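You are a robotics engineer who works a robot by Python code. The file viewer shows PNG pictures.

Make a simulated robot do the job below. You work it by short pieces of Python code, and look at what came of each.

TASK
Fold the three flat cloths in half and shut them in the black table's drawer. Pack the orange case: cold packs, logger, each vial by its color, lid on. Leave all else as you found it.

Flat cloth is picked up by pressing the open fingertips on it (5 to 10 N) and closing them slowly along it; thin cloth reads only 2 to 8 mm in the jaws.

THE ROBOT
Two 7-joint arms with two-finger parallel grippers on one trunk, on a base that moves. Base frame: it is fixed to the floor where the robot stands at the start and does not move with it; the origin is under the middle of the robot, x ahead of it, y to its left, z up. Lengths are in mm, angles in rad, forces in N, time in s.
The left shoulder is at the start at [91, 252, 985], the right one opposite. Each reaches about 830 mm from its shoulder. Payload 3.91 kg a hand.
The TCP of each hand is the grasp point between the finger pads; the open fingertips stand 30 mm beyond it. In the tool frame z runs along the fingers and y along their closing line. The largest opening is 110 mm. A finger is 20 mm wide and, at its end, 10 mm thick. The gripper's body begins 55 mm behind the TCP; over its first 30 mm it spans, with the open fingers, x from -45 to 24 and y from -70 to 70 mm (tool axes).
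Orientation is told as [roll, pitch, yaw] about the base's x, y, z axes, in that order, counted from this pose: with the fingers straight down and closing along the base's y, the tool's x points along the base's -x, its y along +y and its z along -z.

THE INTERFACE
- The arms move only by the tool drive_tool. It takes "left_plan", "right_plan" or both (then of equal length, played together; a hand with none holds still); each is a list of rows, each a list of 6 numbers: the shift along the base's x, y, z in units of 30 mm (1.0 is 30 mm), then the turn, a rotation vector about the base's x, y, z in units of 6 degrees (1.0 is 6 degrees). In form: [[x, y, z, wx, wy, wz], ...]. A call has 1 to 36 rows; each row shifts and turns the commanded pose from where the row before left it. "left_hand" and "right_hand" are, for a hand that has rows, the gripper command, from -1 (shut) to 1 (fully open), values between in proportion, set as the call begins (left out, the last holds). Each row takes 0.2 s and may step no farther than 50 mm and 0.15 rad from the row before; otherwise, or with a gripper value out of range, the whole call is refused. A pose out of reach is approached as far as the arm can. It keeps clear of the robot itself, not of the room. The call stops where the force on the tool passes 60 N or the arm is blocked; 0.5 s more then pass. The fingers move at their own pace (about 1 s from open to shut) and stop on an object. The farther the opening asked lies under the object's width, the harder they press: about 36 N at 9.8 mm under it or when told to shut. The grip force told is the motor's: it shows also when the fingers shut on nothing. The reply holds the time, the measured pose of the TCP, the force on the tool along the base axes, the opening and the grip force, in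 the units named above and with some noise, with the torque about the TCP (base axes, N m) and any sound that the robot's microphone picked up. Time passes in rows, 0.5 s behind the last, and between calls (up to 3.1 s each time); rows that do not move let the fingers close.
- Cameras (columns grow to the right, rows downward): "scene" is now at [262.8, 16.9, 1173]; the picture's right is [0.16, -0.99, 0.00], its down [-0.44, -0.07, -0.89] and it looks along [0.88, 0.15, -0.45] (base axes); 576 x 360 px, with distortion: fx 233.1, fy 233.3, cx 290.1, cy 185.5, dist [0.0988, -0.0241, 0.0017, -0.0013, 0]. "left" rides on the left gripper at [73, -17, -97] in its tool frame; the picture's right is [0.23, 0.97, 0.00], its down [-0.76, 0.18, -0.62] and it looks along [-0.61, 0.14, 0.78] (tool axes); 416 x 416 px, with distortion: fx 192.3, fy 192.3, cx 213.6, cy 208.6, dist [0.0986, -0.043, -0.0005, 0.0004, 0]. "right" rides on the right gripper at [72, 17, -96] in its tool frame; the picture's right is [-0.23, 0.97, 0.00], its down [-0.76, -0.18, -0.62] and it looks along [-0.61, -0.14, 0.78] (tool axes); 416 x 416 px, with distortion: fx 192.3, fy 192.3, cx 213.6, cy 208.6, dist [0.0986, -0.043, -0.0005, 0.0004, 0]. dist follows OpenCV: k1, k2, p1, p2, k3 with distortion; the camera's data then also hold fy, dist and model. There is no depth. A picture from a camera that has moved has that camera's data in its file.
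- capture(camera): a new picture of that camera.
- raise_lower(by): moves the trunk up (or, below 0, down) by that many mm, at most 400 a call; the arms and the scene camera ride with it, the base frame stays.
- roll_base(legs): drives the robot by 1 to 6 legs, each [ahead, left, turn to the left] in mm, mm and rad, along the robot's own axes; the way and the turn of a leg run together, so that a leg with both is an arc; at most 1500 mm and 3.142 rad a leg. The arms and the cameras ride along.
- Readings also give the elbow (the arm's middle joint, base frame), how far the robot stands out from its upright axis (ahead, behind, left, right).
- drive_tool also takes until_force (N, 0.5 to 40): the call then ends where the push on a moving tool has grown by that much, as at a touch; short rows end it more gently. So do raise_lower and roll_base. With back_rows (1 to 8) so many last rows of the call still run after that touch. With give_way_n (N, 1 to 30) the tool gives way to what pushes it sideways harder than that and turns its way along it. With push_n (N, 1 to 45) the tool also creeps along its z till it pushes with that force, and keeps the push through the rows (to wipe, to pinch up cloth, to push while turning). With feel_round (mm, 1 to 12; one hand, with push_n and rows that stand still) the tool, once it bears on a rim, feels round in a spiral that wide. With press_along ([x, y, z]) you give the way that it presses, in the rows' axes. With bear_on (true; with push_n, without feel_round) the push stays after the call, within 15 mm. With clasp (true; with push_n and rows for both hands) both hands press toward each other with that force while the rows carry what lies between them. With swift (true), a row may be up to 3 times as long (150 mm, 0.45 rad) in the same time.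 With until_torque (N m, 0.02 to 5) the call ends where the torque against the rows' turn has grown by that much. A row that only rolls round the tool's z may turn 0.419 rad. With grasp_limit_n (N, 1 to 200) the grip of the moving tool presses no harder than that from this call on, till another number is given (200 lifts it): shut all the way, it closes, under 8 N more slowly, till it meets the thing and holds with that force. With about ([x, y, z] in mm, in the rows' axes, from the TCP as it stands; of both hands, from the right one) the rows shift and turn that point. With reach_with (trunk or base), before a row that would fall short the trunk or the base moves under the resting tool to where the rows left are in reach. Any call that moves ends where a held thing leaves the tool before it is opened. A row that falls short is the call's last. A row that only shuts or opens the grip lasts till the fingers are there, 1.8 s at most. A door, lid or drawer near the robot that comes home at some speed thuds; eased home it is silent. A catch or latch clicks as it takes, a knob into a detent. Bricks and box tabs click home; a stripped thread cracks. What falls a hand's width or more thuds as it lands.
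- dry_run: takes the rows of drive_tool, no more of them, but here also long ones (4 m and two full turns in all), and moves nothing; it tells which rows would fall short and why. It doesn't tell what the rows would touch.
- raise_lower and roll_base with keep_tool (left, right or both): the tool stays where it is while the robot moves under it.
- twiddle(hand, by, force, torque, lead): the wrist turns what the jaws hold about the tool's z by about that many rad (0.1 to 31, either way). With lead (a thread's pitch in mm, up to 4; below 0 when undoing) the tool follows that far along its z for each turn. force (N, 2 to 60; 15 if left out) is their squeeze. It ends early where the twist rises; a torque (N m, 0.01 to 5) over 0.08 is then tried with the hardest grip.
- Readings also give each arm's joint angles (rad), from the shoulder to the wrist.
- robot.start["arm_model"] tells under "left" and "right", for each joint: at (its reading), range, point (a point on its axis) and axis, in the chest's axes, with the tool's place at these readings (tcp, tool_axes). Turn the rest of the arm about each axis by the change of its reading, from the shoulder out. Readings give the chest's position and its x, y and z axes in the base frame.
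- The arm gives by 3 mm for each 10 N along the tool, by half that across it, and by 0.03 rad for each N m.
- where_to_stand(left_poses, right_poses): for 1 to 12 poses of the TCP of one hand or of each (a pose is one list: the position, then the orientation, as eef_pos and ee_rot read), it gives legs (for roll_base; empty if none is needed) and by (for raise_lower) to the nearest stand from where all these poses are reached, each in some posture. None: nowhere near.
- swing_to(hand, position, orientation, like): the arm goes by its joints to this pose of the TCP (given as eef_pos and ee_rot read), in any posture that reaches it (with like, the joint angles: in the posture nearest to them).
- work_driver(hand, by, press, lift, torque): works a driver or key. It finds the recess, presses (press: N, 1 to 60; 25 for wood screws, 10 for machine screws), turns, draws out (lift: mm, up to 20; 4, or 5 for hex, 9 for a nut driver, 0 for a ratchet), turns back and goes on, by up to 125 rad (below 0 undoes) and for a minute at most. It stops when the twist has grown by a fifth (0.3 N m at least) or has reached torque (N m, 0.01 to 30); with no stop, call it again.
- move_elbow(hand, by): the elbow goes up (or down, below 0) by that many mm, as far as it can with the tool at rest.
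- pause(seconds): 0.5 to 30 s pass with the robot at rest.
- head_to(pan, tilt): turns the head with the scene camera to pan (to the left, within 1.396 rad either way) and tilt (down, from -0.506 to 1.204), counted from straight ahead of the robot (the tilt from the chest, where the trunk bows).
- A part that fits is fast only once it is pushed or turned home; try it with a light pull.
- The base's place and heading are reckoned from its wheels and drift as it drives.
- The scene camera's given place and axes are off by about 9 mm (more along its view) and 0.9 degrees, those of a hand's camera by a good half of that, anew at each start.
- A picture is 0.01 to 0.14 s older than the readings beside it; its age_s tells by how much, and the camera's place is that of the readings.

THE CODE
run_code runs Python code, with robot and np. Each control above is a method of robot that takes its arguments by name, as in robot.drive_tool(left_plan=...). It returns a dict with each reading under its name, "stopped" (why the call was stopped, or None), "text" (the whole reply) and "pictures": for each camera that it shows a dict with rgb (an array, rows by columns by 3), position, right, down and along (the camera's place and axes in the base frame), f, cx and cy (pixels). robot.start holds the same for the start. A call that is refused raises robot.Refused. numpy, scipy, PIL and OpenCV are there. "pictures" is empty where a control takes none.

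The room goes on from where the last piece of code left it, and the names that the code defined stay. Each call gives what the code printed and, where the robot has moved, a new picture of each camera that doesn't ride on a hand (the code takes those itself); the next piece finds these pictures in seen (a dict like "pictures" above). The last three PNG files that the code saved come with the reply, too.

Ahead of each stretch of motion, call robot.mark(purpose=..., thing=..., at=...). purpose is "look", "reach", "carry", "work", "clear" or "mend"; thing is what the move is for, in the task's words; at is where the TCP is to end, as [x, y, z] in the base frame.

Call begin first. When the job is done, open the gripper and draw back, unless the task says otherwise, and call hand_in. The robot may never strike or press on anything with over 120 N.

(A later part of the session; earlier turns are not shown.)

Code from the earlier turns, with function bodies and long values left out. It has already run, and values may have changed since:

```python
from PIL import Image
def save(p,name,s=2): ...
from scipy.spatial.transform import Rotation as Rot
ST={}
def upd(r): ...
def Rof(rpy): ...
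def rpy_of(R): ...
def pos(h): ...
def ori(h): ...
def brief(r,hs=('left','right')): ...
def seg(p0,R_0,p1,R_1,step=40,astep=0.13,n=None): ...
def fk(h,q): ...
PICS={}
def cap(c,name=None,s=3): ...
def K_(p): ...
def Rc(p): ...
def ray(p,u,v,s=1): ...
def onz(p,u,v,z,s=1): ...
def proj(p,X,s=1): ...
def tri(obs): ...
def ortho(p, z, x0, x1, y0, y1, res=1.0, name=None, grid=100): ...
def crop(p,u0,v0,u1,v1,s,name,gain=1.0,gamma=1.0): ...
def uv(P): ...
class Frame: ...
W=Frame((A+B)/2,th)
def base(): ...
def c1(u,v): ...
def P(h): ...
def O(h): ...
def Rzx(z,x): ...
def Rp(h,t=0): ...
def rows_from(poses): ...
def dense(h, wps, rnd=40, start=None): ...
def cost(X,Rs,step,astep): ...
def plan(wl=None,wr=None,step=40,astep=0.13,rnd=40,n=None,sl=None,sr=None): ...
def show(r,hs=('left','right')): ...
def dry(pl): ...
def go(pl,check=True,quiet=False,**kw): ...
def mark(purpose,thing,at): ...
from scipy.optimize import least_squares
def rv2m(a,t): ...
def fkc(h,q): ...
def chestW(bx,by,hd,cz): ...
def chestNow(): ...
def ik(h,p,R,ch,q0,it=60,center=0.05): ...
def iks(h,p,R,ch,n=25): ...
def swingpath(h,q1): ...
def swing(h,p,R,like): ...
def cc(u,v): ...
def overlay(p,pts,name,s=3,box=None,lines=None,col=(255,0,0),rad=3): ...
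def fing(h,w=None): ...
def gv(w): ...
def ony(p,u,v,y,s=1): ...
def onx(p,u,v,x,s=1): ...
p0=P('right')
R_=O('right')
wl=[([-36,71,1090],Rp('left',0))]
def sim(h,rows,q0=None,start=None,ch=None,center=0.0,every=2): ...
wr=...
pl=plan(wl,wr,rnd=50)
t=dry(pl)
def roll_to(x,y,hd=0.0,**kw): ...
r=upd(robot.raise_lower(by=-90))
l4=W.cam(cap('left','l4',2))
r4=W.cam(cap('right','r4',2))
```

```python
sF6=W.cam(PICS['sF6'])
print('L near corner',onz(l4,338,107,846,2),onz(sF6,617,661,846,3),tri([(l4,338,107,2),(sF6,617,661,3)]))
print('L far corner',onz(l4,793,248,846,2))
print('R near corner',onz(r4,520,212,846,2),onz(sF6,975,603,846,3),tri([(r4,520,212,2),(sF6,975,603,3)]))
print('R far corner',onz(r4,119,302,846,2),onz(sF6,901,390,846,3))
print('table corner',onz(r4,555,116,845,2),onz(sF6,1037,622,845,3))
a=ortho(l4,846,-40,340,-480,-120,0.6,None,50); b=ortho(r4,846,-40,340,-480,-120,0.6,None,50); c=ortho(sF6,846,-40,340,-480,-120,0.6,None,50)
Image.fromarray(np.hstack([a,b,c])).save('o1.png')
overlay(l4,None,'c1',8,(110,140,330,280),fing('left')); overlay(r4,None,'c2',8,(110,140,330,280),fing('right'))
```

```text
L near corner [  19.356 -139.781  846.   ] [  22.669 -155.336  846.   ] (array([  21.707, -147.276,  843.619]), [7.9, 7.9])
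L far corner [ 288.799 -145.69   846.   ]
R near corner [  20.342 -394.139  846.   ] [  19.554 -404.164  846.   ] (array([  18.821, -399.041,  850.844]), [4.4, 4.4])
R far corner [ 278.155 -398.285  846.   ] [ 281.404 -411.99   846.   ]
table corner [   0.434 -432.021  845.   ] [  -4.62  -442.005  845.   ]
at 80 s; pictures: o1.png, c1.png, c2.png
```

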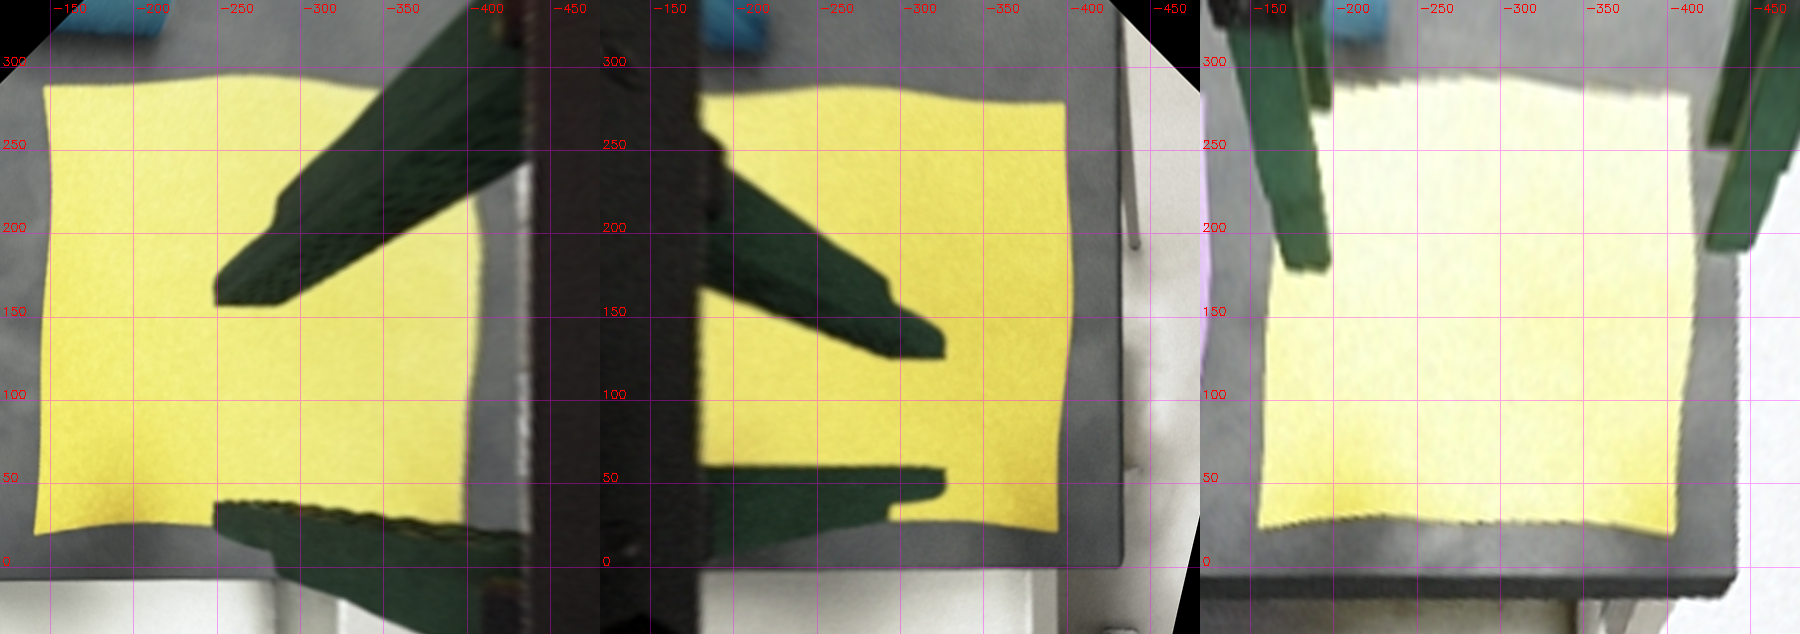

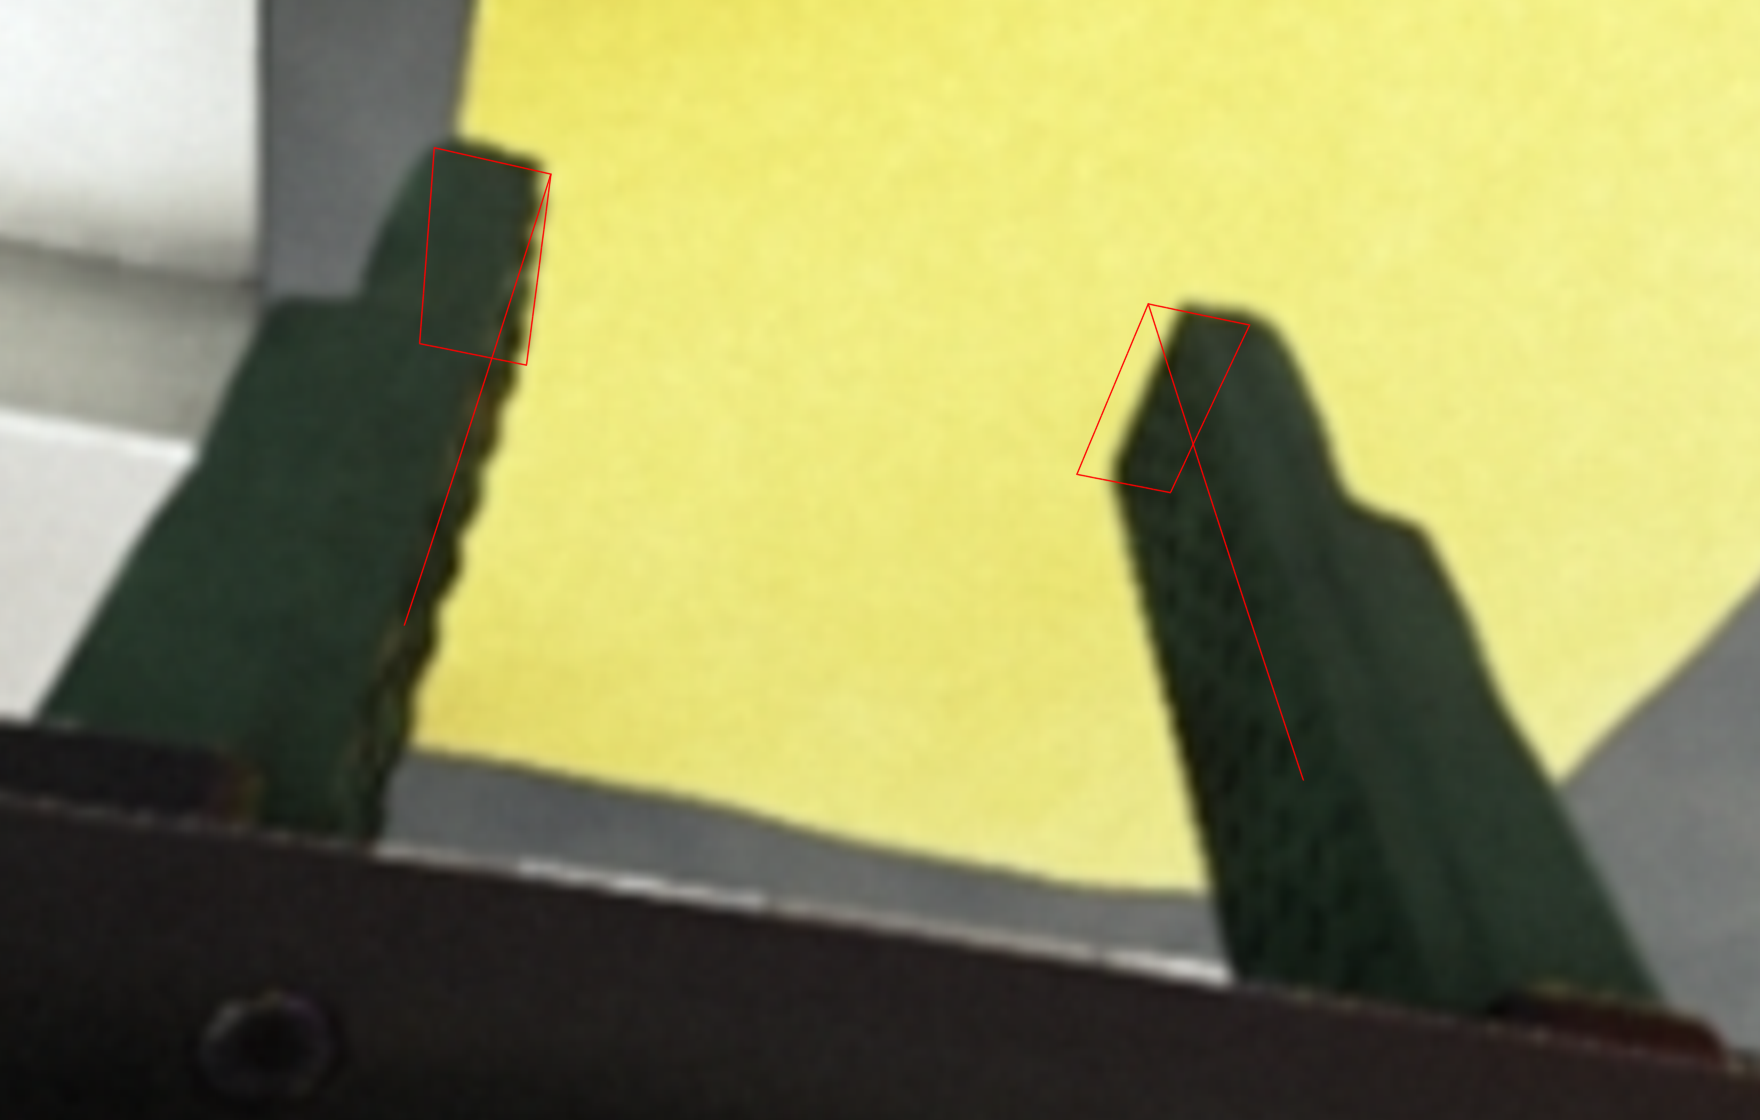

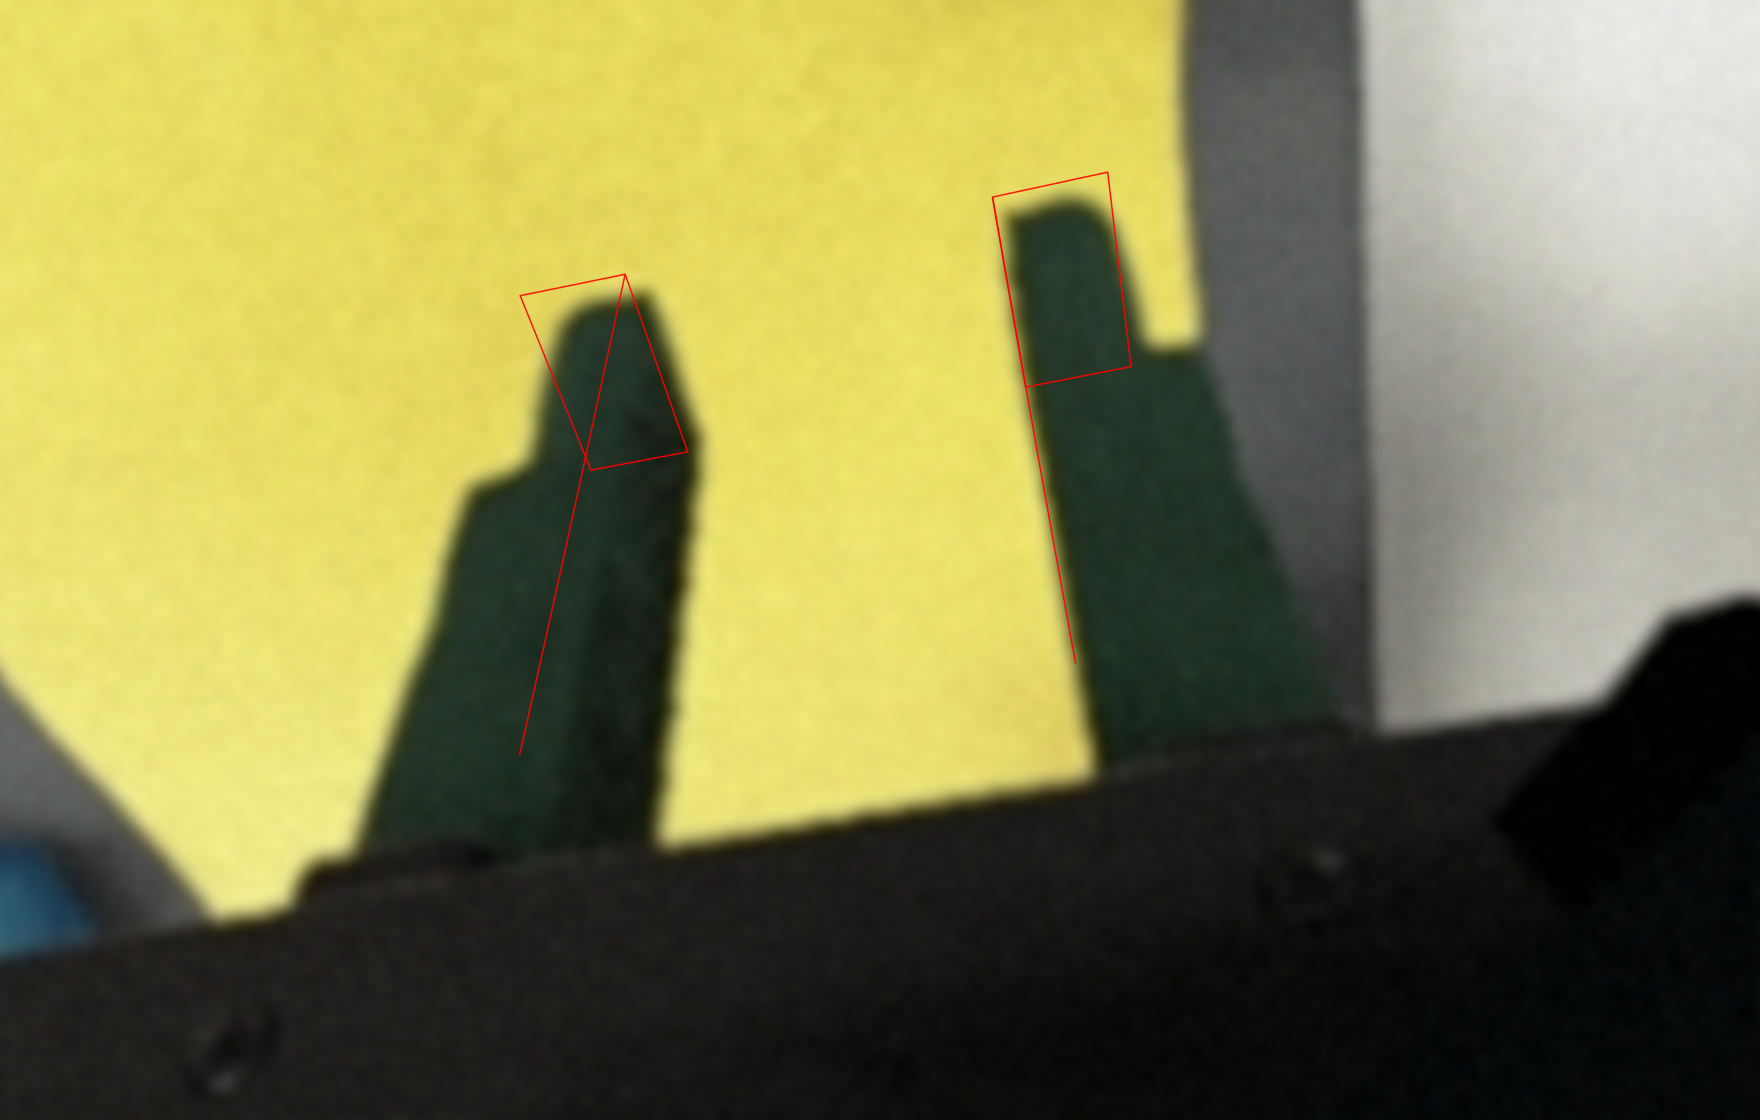

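```python
def tool_cam(h,p,Pp,Rr):
    q=dict(p); q['position']=(np.array(p['position'])-Pp)@Rr
    for k in('right','down','along'): q[k]=np.array(p[k])@Rr
    return q
TC={'left':tool_cam('left',l4,P('left'),O('left')),'right':tool_cam('right',r4,P('right'),O('right'))}
for h in TC: print(h,TC[h]['position'],TC[h]['right'],TC[h]['along'])
def corr(p,x):
    q=dict(p); R=Rc(p); U,_,Vt=np.linalg.svd(R); R=U@Vt
    q['position']=np.array(p['position'])+R.T@x[:3]
    R2=Rot.from_rotvec(np.radians(x[3:6])).as_matrix()@R
    q['right'],q['down'],q['along']=R2; return q
def px(u,v,s,o=(0,0)): return np.array([o[0]+(u+.5)/s-.5,o[1]+(v+.5)/s-.5])
FO={'right':[(110,-1,1,px(340,335,6,(90,130))),(110,-1,-1,px(395,448,6,(90,130))),(110,1,1,px(1182,153,6,(90,130))),(110,1,-1,px(1180,288,6,(90,130))),
 (33.6,-1,1,px(650,292,8,(110,140))),(33.6,-1,-1,px(700,437,8,(110,140))),(33.6,1,1,px(1008,215,8,(110,140))),
 (38,-1,1,px(567,532,3)),(38,-1,-1,px(585,585,3)),(38,1,1,px(715,498,3))],
 'left':[(55.6,-1,1,px(543,162,8,(110,140))),(55.6,1,1,px(1182,303,8,(110,140))),(55.6,1,-1,px(1113,465,8,(110,140))),
 (110,-1,1,px(404,450,3)),(110,-1,-1,px(406,527,3)),(110,1,1,px(880,556,3)),(110,1,-1,px(845,615,3))]}
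SIG=np.array([2.5,2.5,6,.35,.35,.35])
def fres(h,x,a,dw=0):
    q=corr(TC[h],x); return np.concatenate([proj(q,[sx*a,sy*(w+dw)/2,30])[0]-o for w,sy,sx,o in FO[h]])
def f(x): return np.r_[fres('left',x[:6],x[12],x[13])/.5,fres('right',x[6:12],x[12],x[13])/.5,x[:6]/SIG,x[6:12]/SIG,(x[12]-9)/1.5,x[13]/1.0]
s=least_squares(f,np.r_[np.zeros(12),9,0]); print(s.x.round(2)); print((s.fun*.5).round(1))
CAL={'left':s.x[:6],'right':s.x[6:12],'scene':np.zeros(6)}
def cam(name,c): return W.cam(corr(PICS[name],CAL[c]))
l4=cam('l4','left'); r4=cam('r4','right')
for z in(846,850):
    print(onz(l4,338,107,z,2),onz(l4,793,248,z,2),onz(r4,520,212,z,2),onz(r4,119,302,z,2))
a=ortho(l4,846,-40,340,-480,-120,0.6,None,50); b=ortho(r4,846,-40,340,-480,-120,0.6,None,50)
Image.fromarray(np.hstack([a,b])).save('o1.png')
```

```text
left [ 72.931 -17.524 -97.147] [ 0.232  0.973 -0.001] [-0.606  0.145  0.782]
right [ 71.605  16.723 -95.134] [-0.224  0.975  0.001] [-0.608 -0.14   0.782]
[ -1.3   -0.12   6.34  -0.01   0.     0.08  -1.77   1.56 -13.1   -0.04  -0.07  -0.29   9.27   1.7 ]
[-0.2 -0.   0.2 -0.  -0.2  0.4  0.1  0.2  0.1 -0.3  0.  -0.2  0.  -0.1 -0.3 -0.1  0.1 -1.2  0.3  0.1  0.3 -0.5  0.2  0.   0.4  0.7 -0.7  0.3 -0.4
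 -0.4  0.3  0.7 -0.3  0.4 -0.3 -0.   0.5 -0.   0.   0.1 -0.4  0.3 -1.1 -0.1 -0.1 -0.4  0.1  0.8]
[  19.591 -143.621  846.   ] [ 283.457 -149.09   846.   ] [  17.789 -398.401  846.   ] [ 286.357 -403.879  846.   ]
[  20.272 -143.41   850.   ] [ 279.852 -148.791  850.   ] [  18.46  -399.359  850.   ] [ 282.919 -404.754  850.   ]
at 80 s; pictures: o1.png
```

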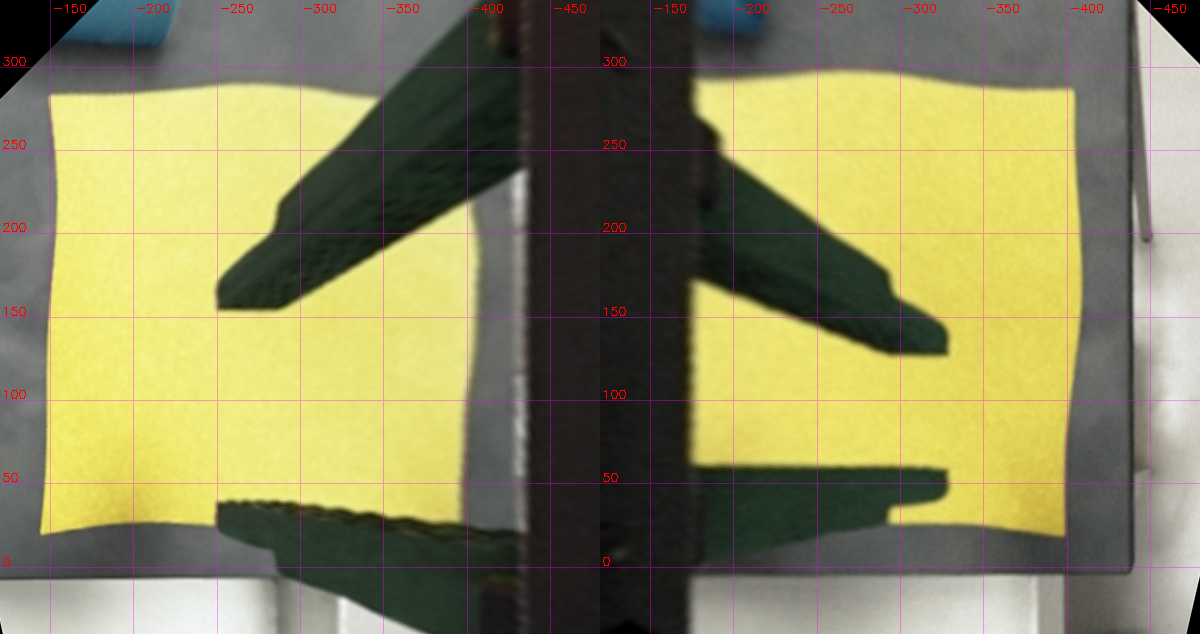

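```python
mark('reach','yellow cloth',[154,-375,875])
pl=plan([([150,-185,940],Rp('left')),([154.5,-184,891],None)],[([150,-376,940],Rp('right')),([154,-375,891],None)],step=30)
print(dry(pl))
go(pl,check=False,right_hand=gv(56)); print(ST['left_joint angles'],ST['right_joint angles'])
cap('left','l5',2); cap('right','r5',2);
l5=cam('l5','left'); r5=cam('r5','right')
a=ortho(l5,846,-40,340,-480,-120,0.6,None,50); b=ortho(r5,846,-40,340,-480,-120,0.6,None,50)
Image.fromarray(np.hstack([a,b])).save('o1.png')
```

```text
every row is in reach
t 81.6 stopped: None base [-481. -253.] -0.008
  left [ 154.9 -184.5  890.6] z [-0.002  0.002 -1.   ] x [0.    1.    0.002] F [-0.5  0.5 -0.4] T [-0.06 -0.04  0.  ] w 55.6 g 0.0 elb [ -76.   18. 1056.]
  right [ 154.4 -376.   890.4] z [-0.005  0.    -1.   ] x [-0.002 -1.     0.   ] F [-0.1 -0.1  0. ] T [ 0.01 -0.02  0.  ] w 55.6 g 0.1 elb [ -86. -567. 1054.]
  > left joints allow a turn about the tool's z of: [2.269, -3.84]
  > right joints allow a turn about the tool's z of: [3.84, -2.094]
[1.986, 0.145, -1.354, 0.976, 1.361, -1.672, -0.754] [1.977, 0.274, -1.347, 1.072, 1.375, -1.679, -0.805]
at 82 s; pictures: scene, l5.png, r5.png, o1.png
```

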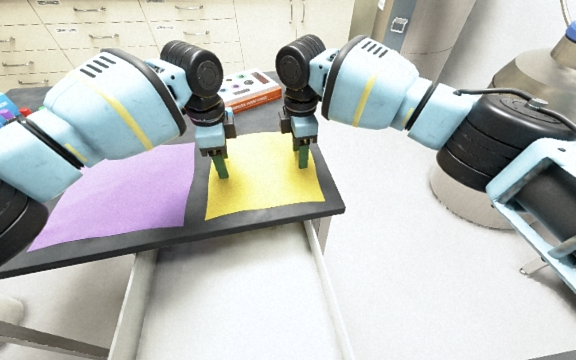

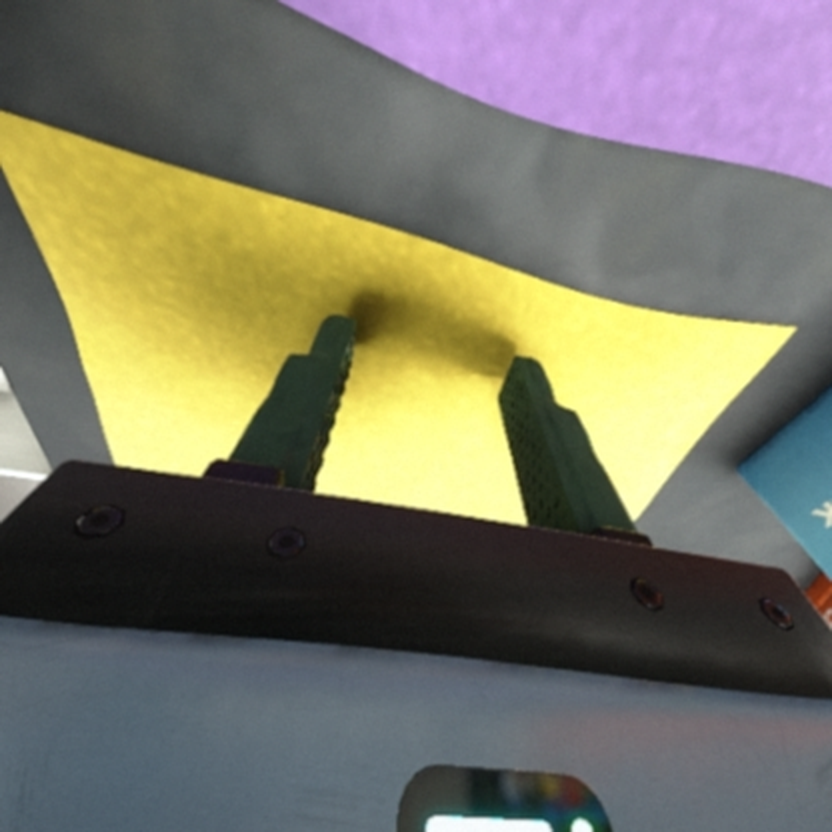

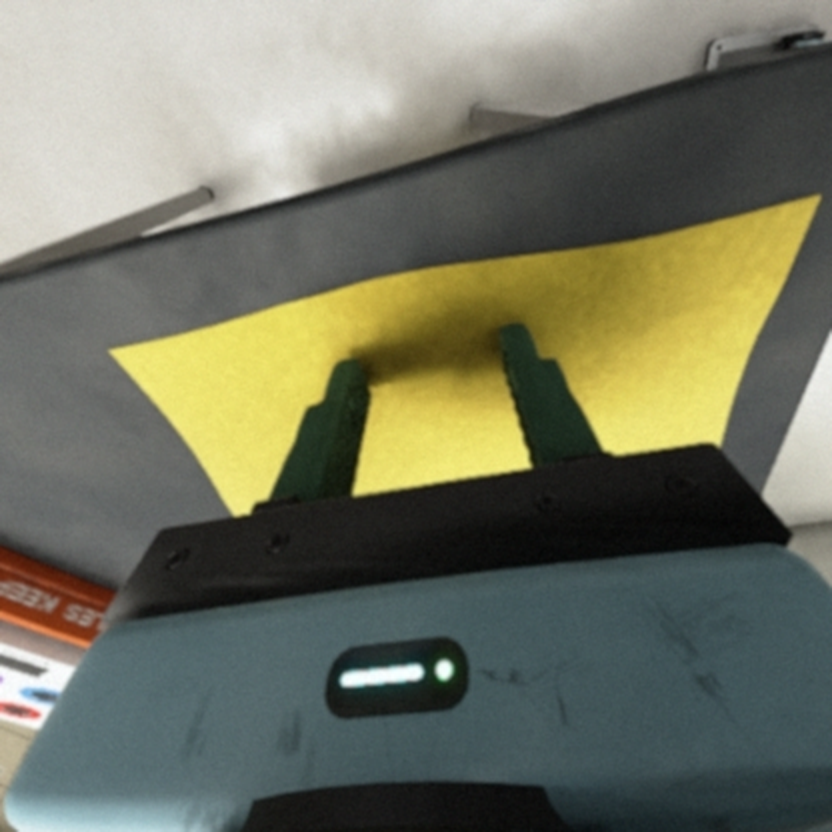

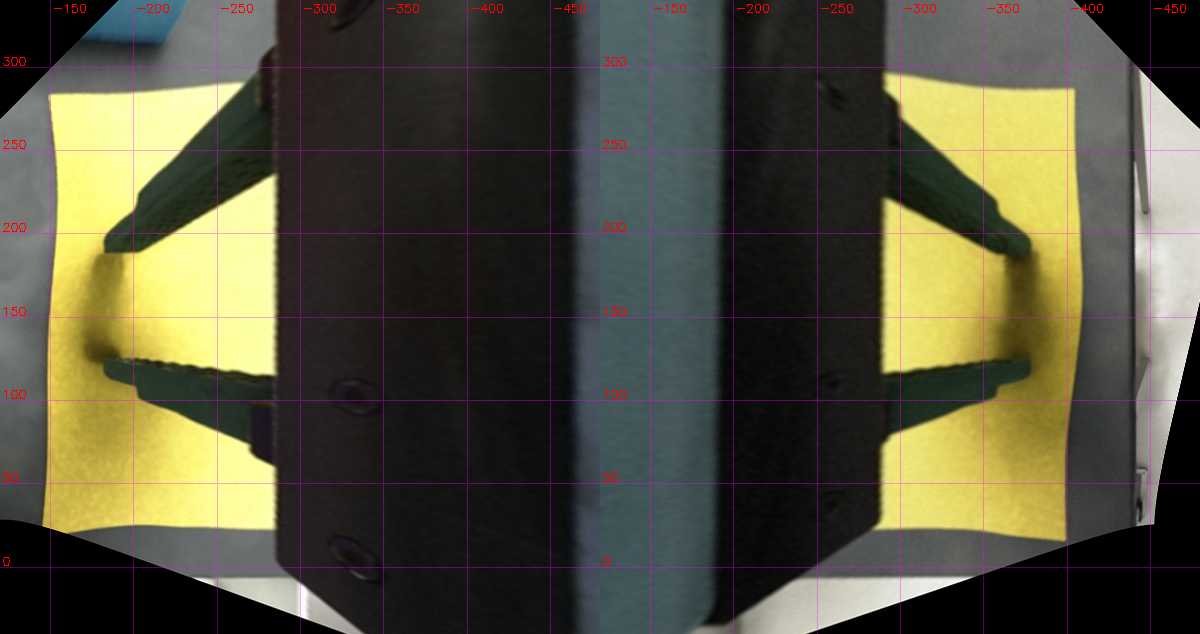

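```python
Z=lambda n:[[0.]*6 for i in range(n)]
mark('work','yellow cloth',[154,-375,875])
r=go({'left_plan':Z(7),'right_plan':Z(7)},check=False,push_n=7)
```

```text
t 83.1 stopped: None base [-481. -253.] -0.008
  left [ 154.4 -184.5  879.2] z [-0.005  0.002 -1.   ] x [0.    1.    0.002] F [-0.9  1.   7.6] T [ 0.07  0.16 -0.01] w 55.6 g 0.1 elb [ -76.   16. 1050.]
  right [ 154.2 -375.2  882.5] z [ 0.005 -0.001 -1.   ] x [-0.004 -1.     0.001] F [-0.2 -1.2  7.3] T [ 0.01 -0.21 -0.02] w 55.6 g 0.1 elb [ -86. -566. 1049.]
  > left joints allow a turn about the tool's z of: [2.269, -3.84]
  > right joints allow a turn about the tool's z of: [3.84, -2.094]
at 83 s; pictures: scene
```

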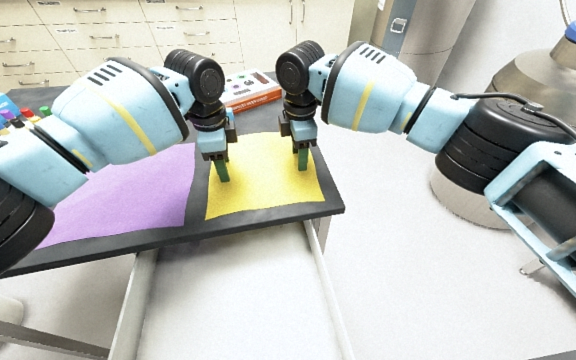

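```python
def rowW(d=(0,0,0),w=(0,0,0)): return [float(x) for x in np.r_[W.R@np.array(d,float)/30,W.R@np.array(w,float)/np.radians(6)]]
r=go({'left_plan':[rowW(w=[0,0.008,0])]+Z(2),'right_plan':[rowW(w=[0,-0.008,0])]+Z(2)},check=False,push_n=7)
```

```text
t 83.9 stopped: None base [-481. -253.] -0.008
  left [ 154.4 -184.5  879.1] z [-0.007  0.002 -1.   ] x [0.001 1.    0.002] F [-1.   0.7  7.5] T [0.04 0.1  0.02] w 55.6 g 0.1 elb [ -76.   16. 1050.]
  right [ 154.1 -375.3  882.4] z [ 0.01  -0.002 -1.   ] x [-0.004 -1.     0.002] F [ 1.  -0.4  7.3] T [0.   0.05 0.02] w 55.6 g 0.1 elb [ -86. -567. 1049.]
  > left joints allow a turn about the tool's z of: [2.094, -3.84]
  > right joints allow a turn about the tool's z of: [3.84, -2.094]
at 84 s; pictures: scene
```

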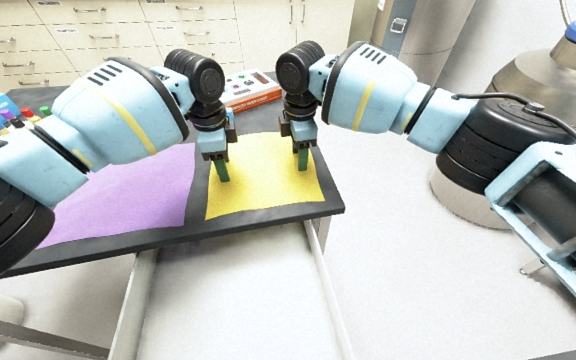

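```python
r=go({'left_plan':Z(8),'right_plan':Z(8)},check=False,push_n=7,left_hand=-1,right_hand=-1,grasp_limit_n=30)
cap('left','l6',2); cap('right','r6',2); cap('scene','sF7');
```

```text
t 87.5 stopped: None base [-481. -253.] -0.008
  left [ 155.1 -185.   879.5] z [-0.005 -0.002 -1.   ] x [ 0.003  1.    -0.002] F [0.9 0.5 7.1] T [ 0.03 -0.08 -0.01] w 2.8 g 35.9 elb [ -76.   16. 1050.]
  right [ 153.7 -375.   882.8] z [ 0.016  0.004 -1.   ] x [ 0.002 -1.    -0.004] F [1.3 1.5 6.8] T [0.02 0.04 0.03] w 2.4 g 35.6 elb [ -87. -570. 1048.]
  > left joints allow a turn about the tool's z of: [2.094, -3.84]
  > right joints allow a turn about the tool's z of: [3.84, -2.094]
at 88 s; pictures: scene, l6.png, r6.png, sF7.png
```

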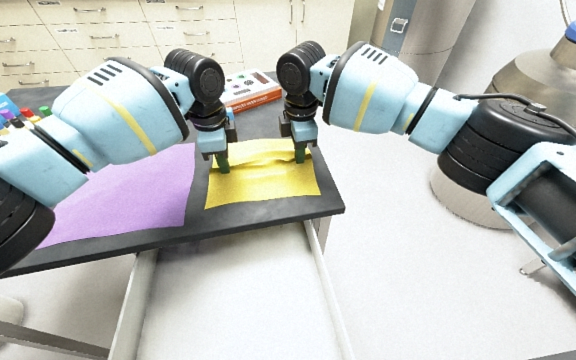

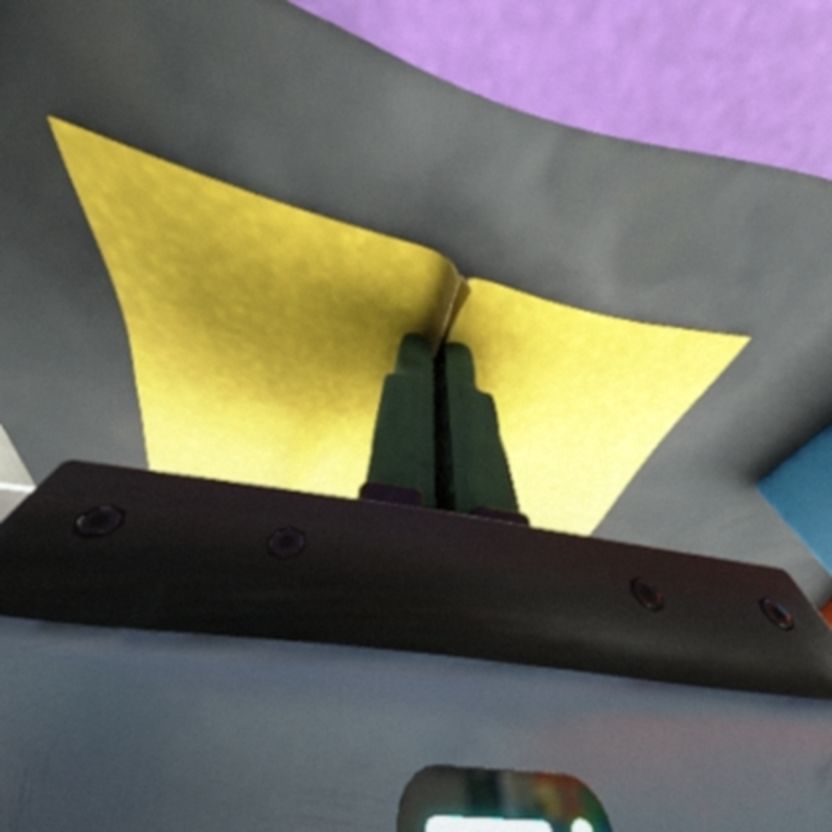

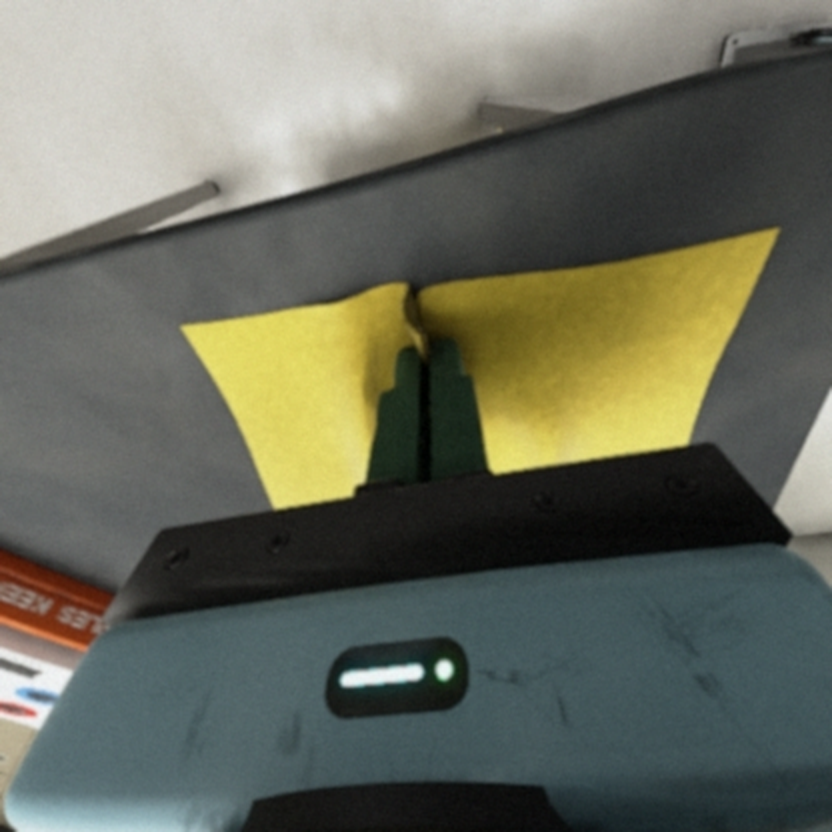

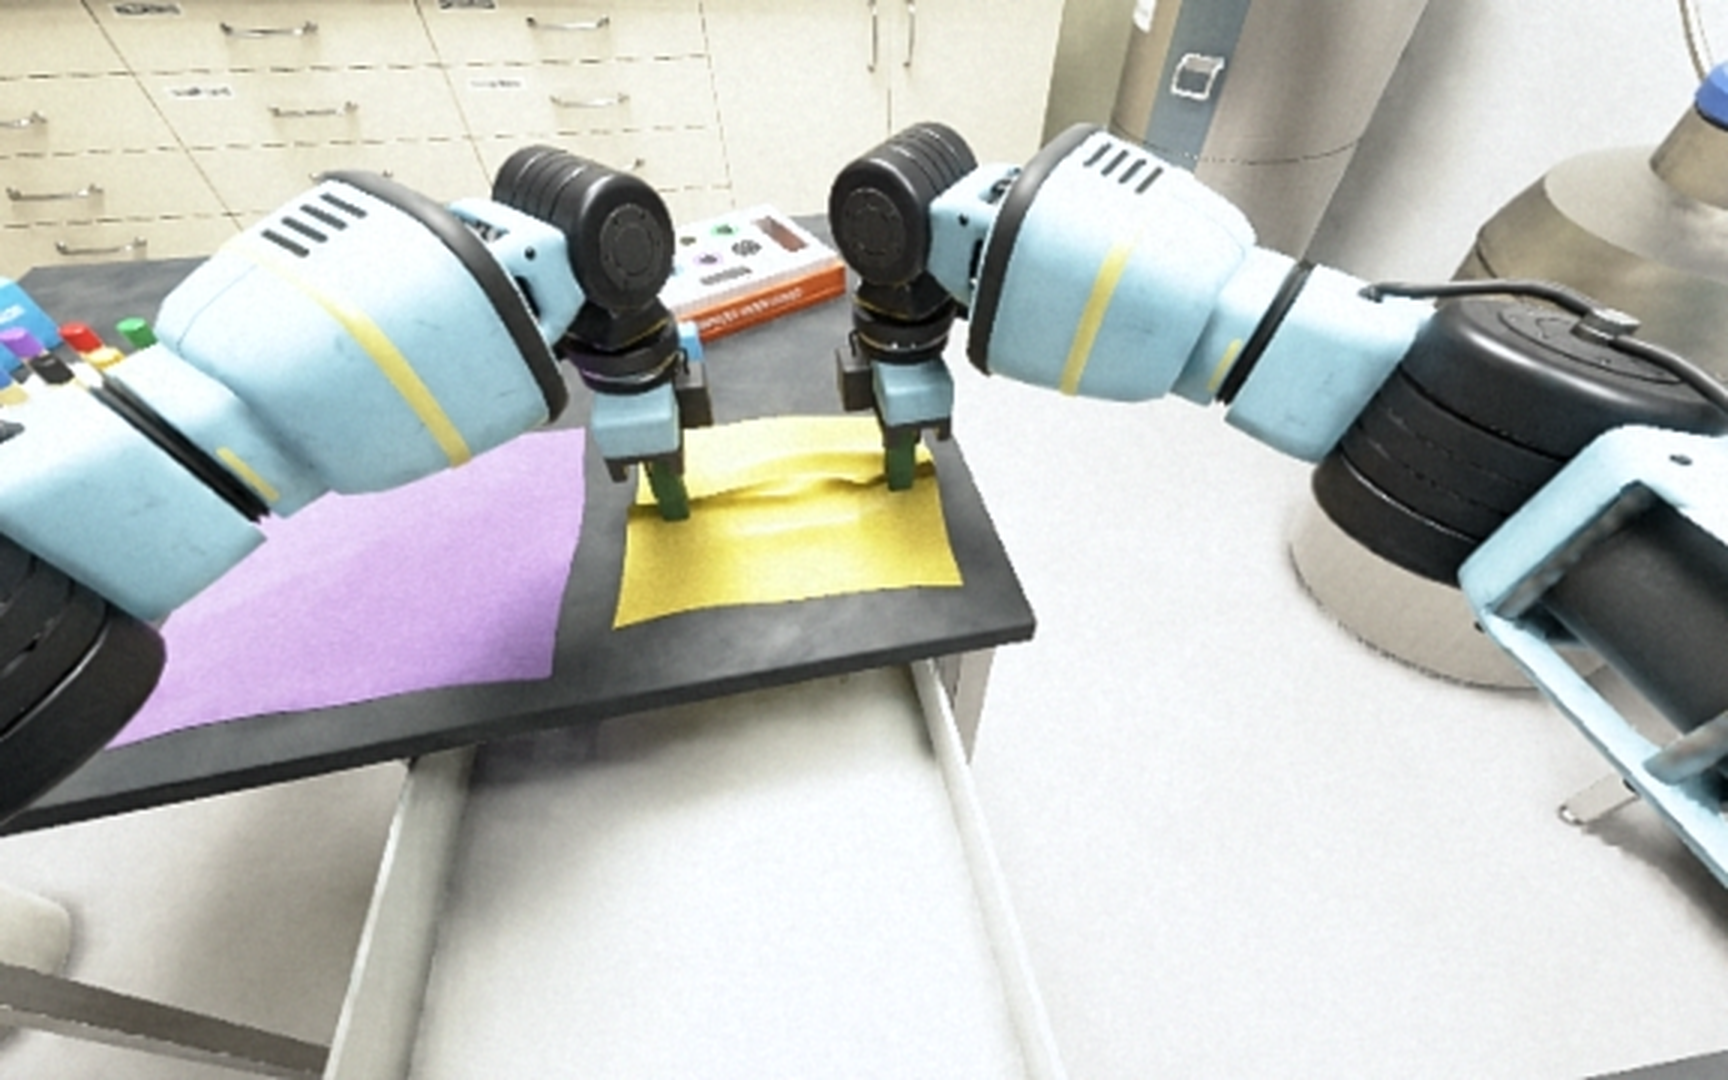

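```python
l6=cam('l6','left'); r6=cam('r6','right')
print(onz(l6,47,114,849,2),onz(l6,752,337,849,2),onz(r6,781,227,852,2),onz(r6,180,325,852,2))
a=ortho(l6,849,-40,340,-480,-120,0.6,None,50); b=ortho(r6,852,-40,340,-480,-120,0.6,None,50)
Image.fromarray(np.hstack([a,b])).save('o1.png')
crop(PICS['sF7'],190,120,340,220,10,'c1')
```

```text
[  48.144 -140.715  849.   ] [ 257.24  -152.515  849.   ] [  37.376 -397.369  852.   ] [ 242.144 -410.517  852.   ]
at 88 s; pictures: o1.png, c1.png
```

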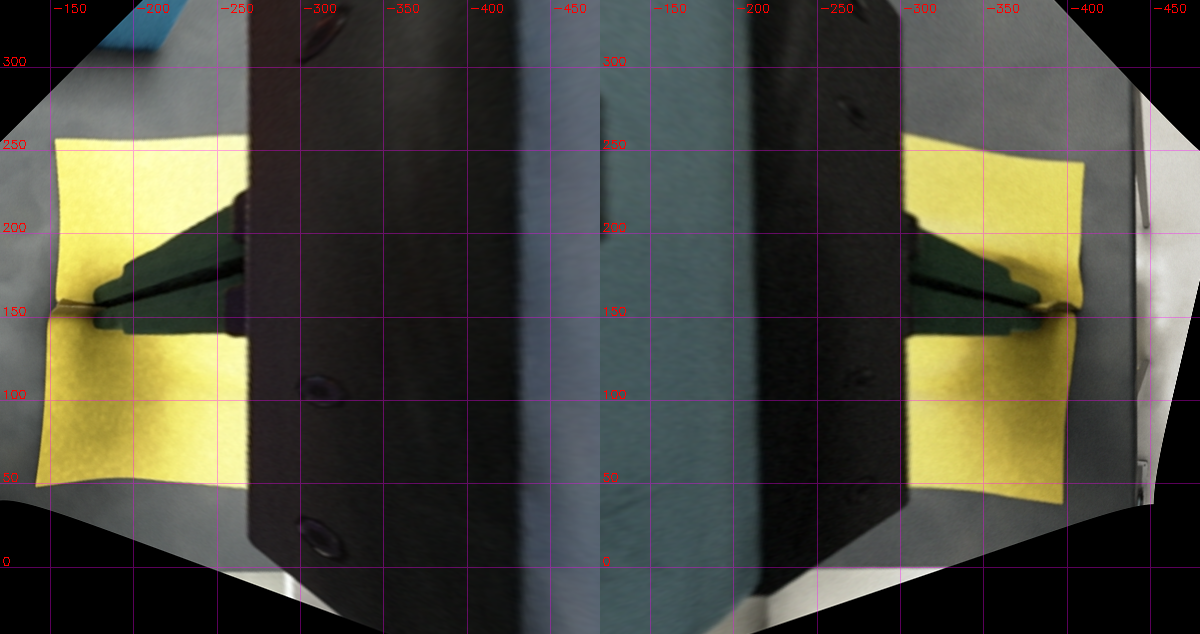

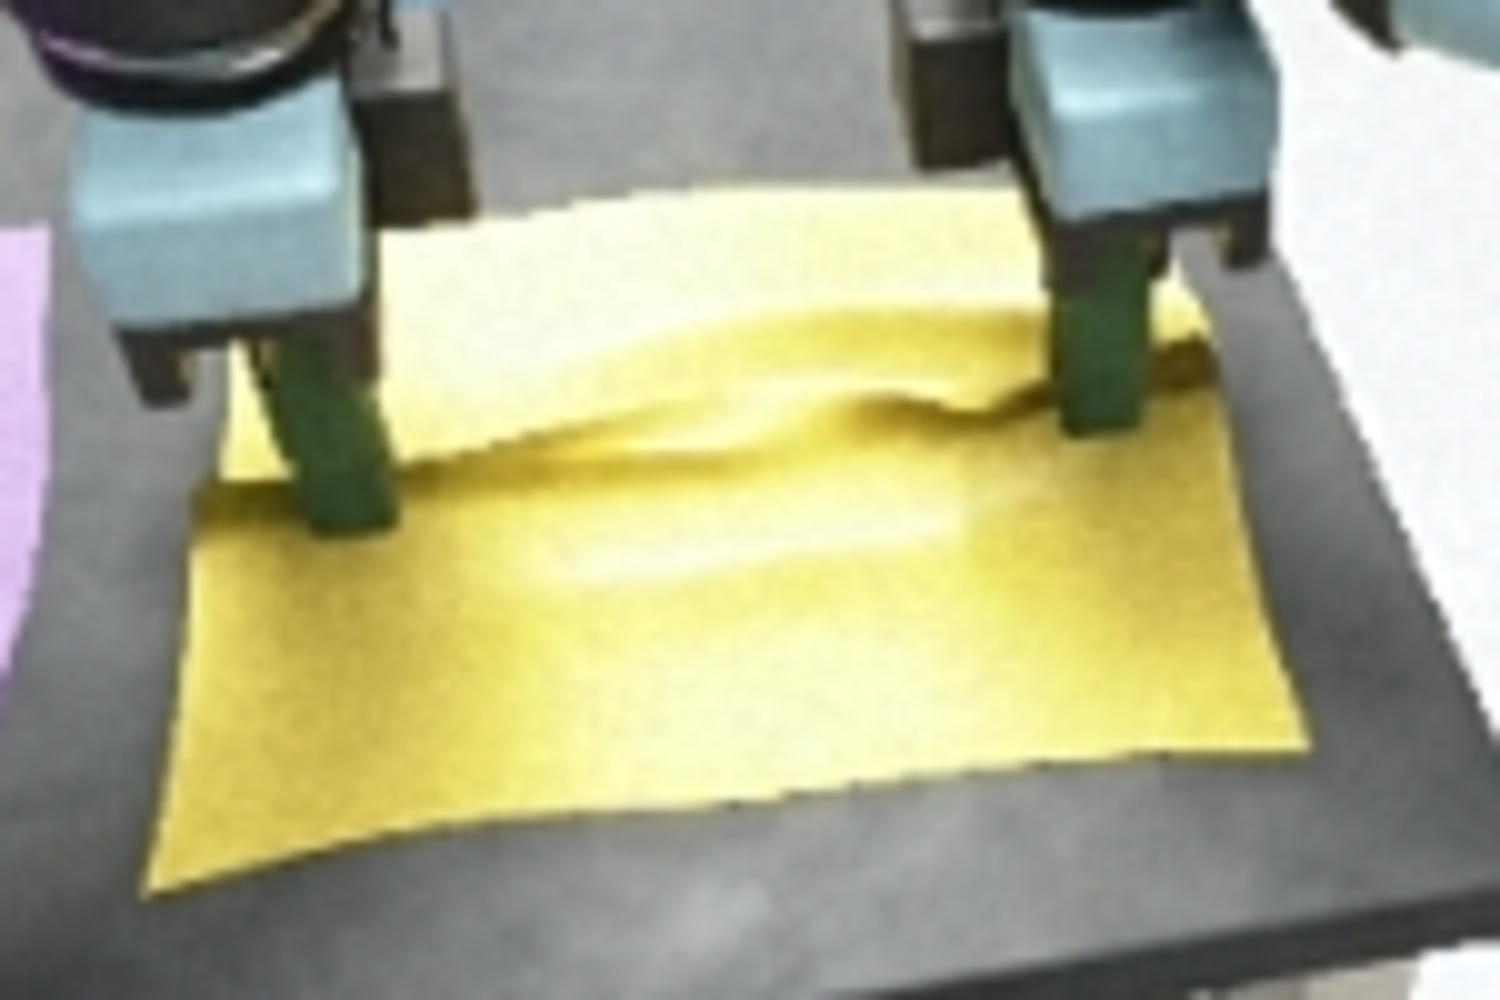

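```python
pL,pR=P('left'),P('right')
mark('work','yellow cloth',[-50,-281,1005])
pl=plan([([154,-184.5,960],Rp('left')),([140,-178,1015],None),([-50,-89,1005],None)],[([154,-375.5,963],Rp('right')),([140,-369.5,1018],None),([-50,-281,1008],None)],step=22)
print(len(pl['left_plan']),dry(pl))
go(pl,check=False); print(ST['left_joint angles'],ST['right_joint angles'])
r=upd(robot.head_to(pan=0.1,tilt=0.95))
cap('left','l7',2); cap('right','r7',2); cap('scene','sF8');
```

```text
16 every row is in reach
t 91.2 stopped: None base [-481. -253.] -0.008
  left [ -50.8  -90.3 1001.8] z [-0.004 -0.004 -1.   ] x [ 0.     1.    -0.004] F [-0.4 -7.3 -0.1] T [-0.23 -0.07 -0.02] w 2.8 g 36.2 elb [-140.  198. 1125.]
  right [ -48.5 -280.5 1004.2] z [-0.009  0.007 -1.   ] x [-0.006 -1.    -0.007] F [-0.   7.6  0.1] T [ 0.24 -0.    0.02] w 2.4 g 35.7 elb [ -92. -583. 1141.]
  > left joints allow a turn about the tool's z of: [2.793, -3.316]
  > right joints allow a turn about the tool's z of: [3.142, -2.967]
[2.213, 0.724, -1.374, 2.053, 1.777, -1.766, -0.204] [2.246, 0.325, -1.417, 1.827, 1.765, -1.721, -0.044]
at 94 s; pictures: scene, l7.png, r7.png, sF8.png
```

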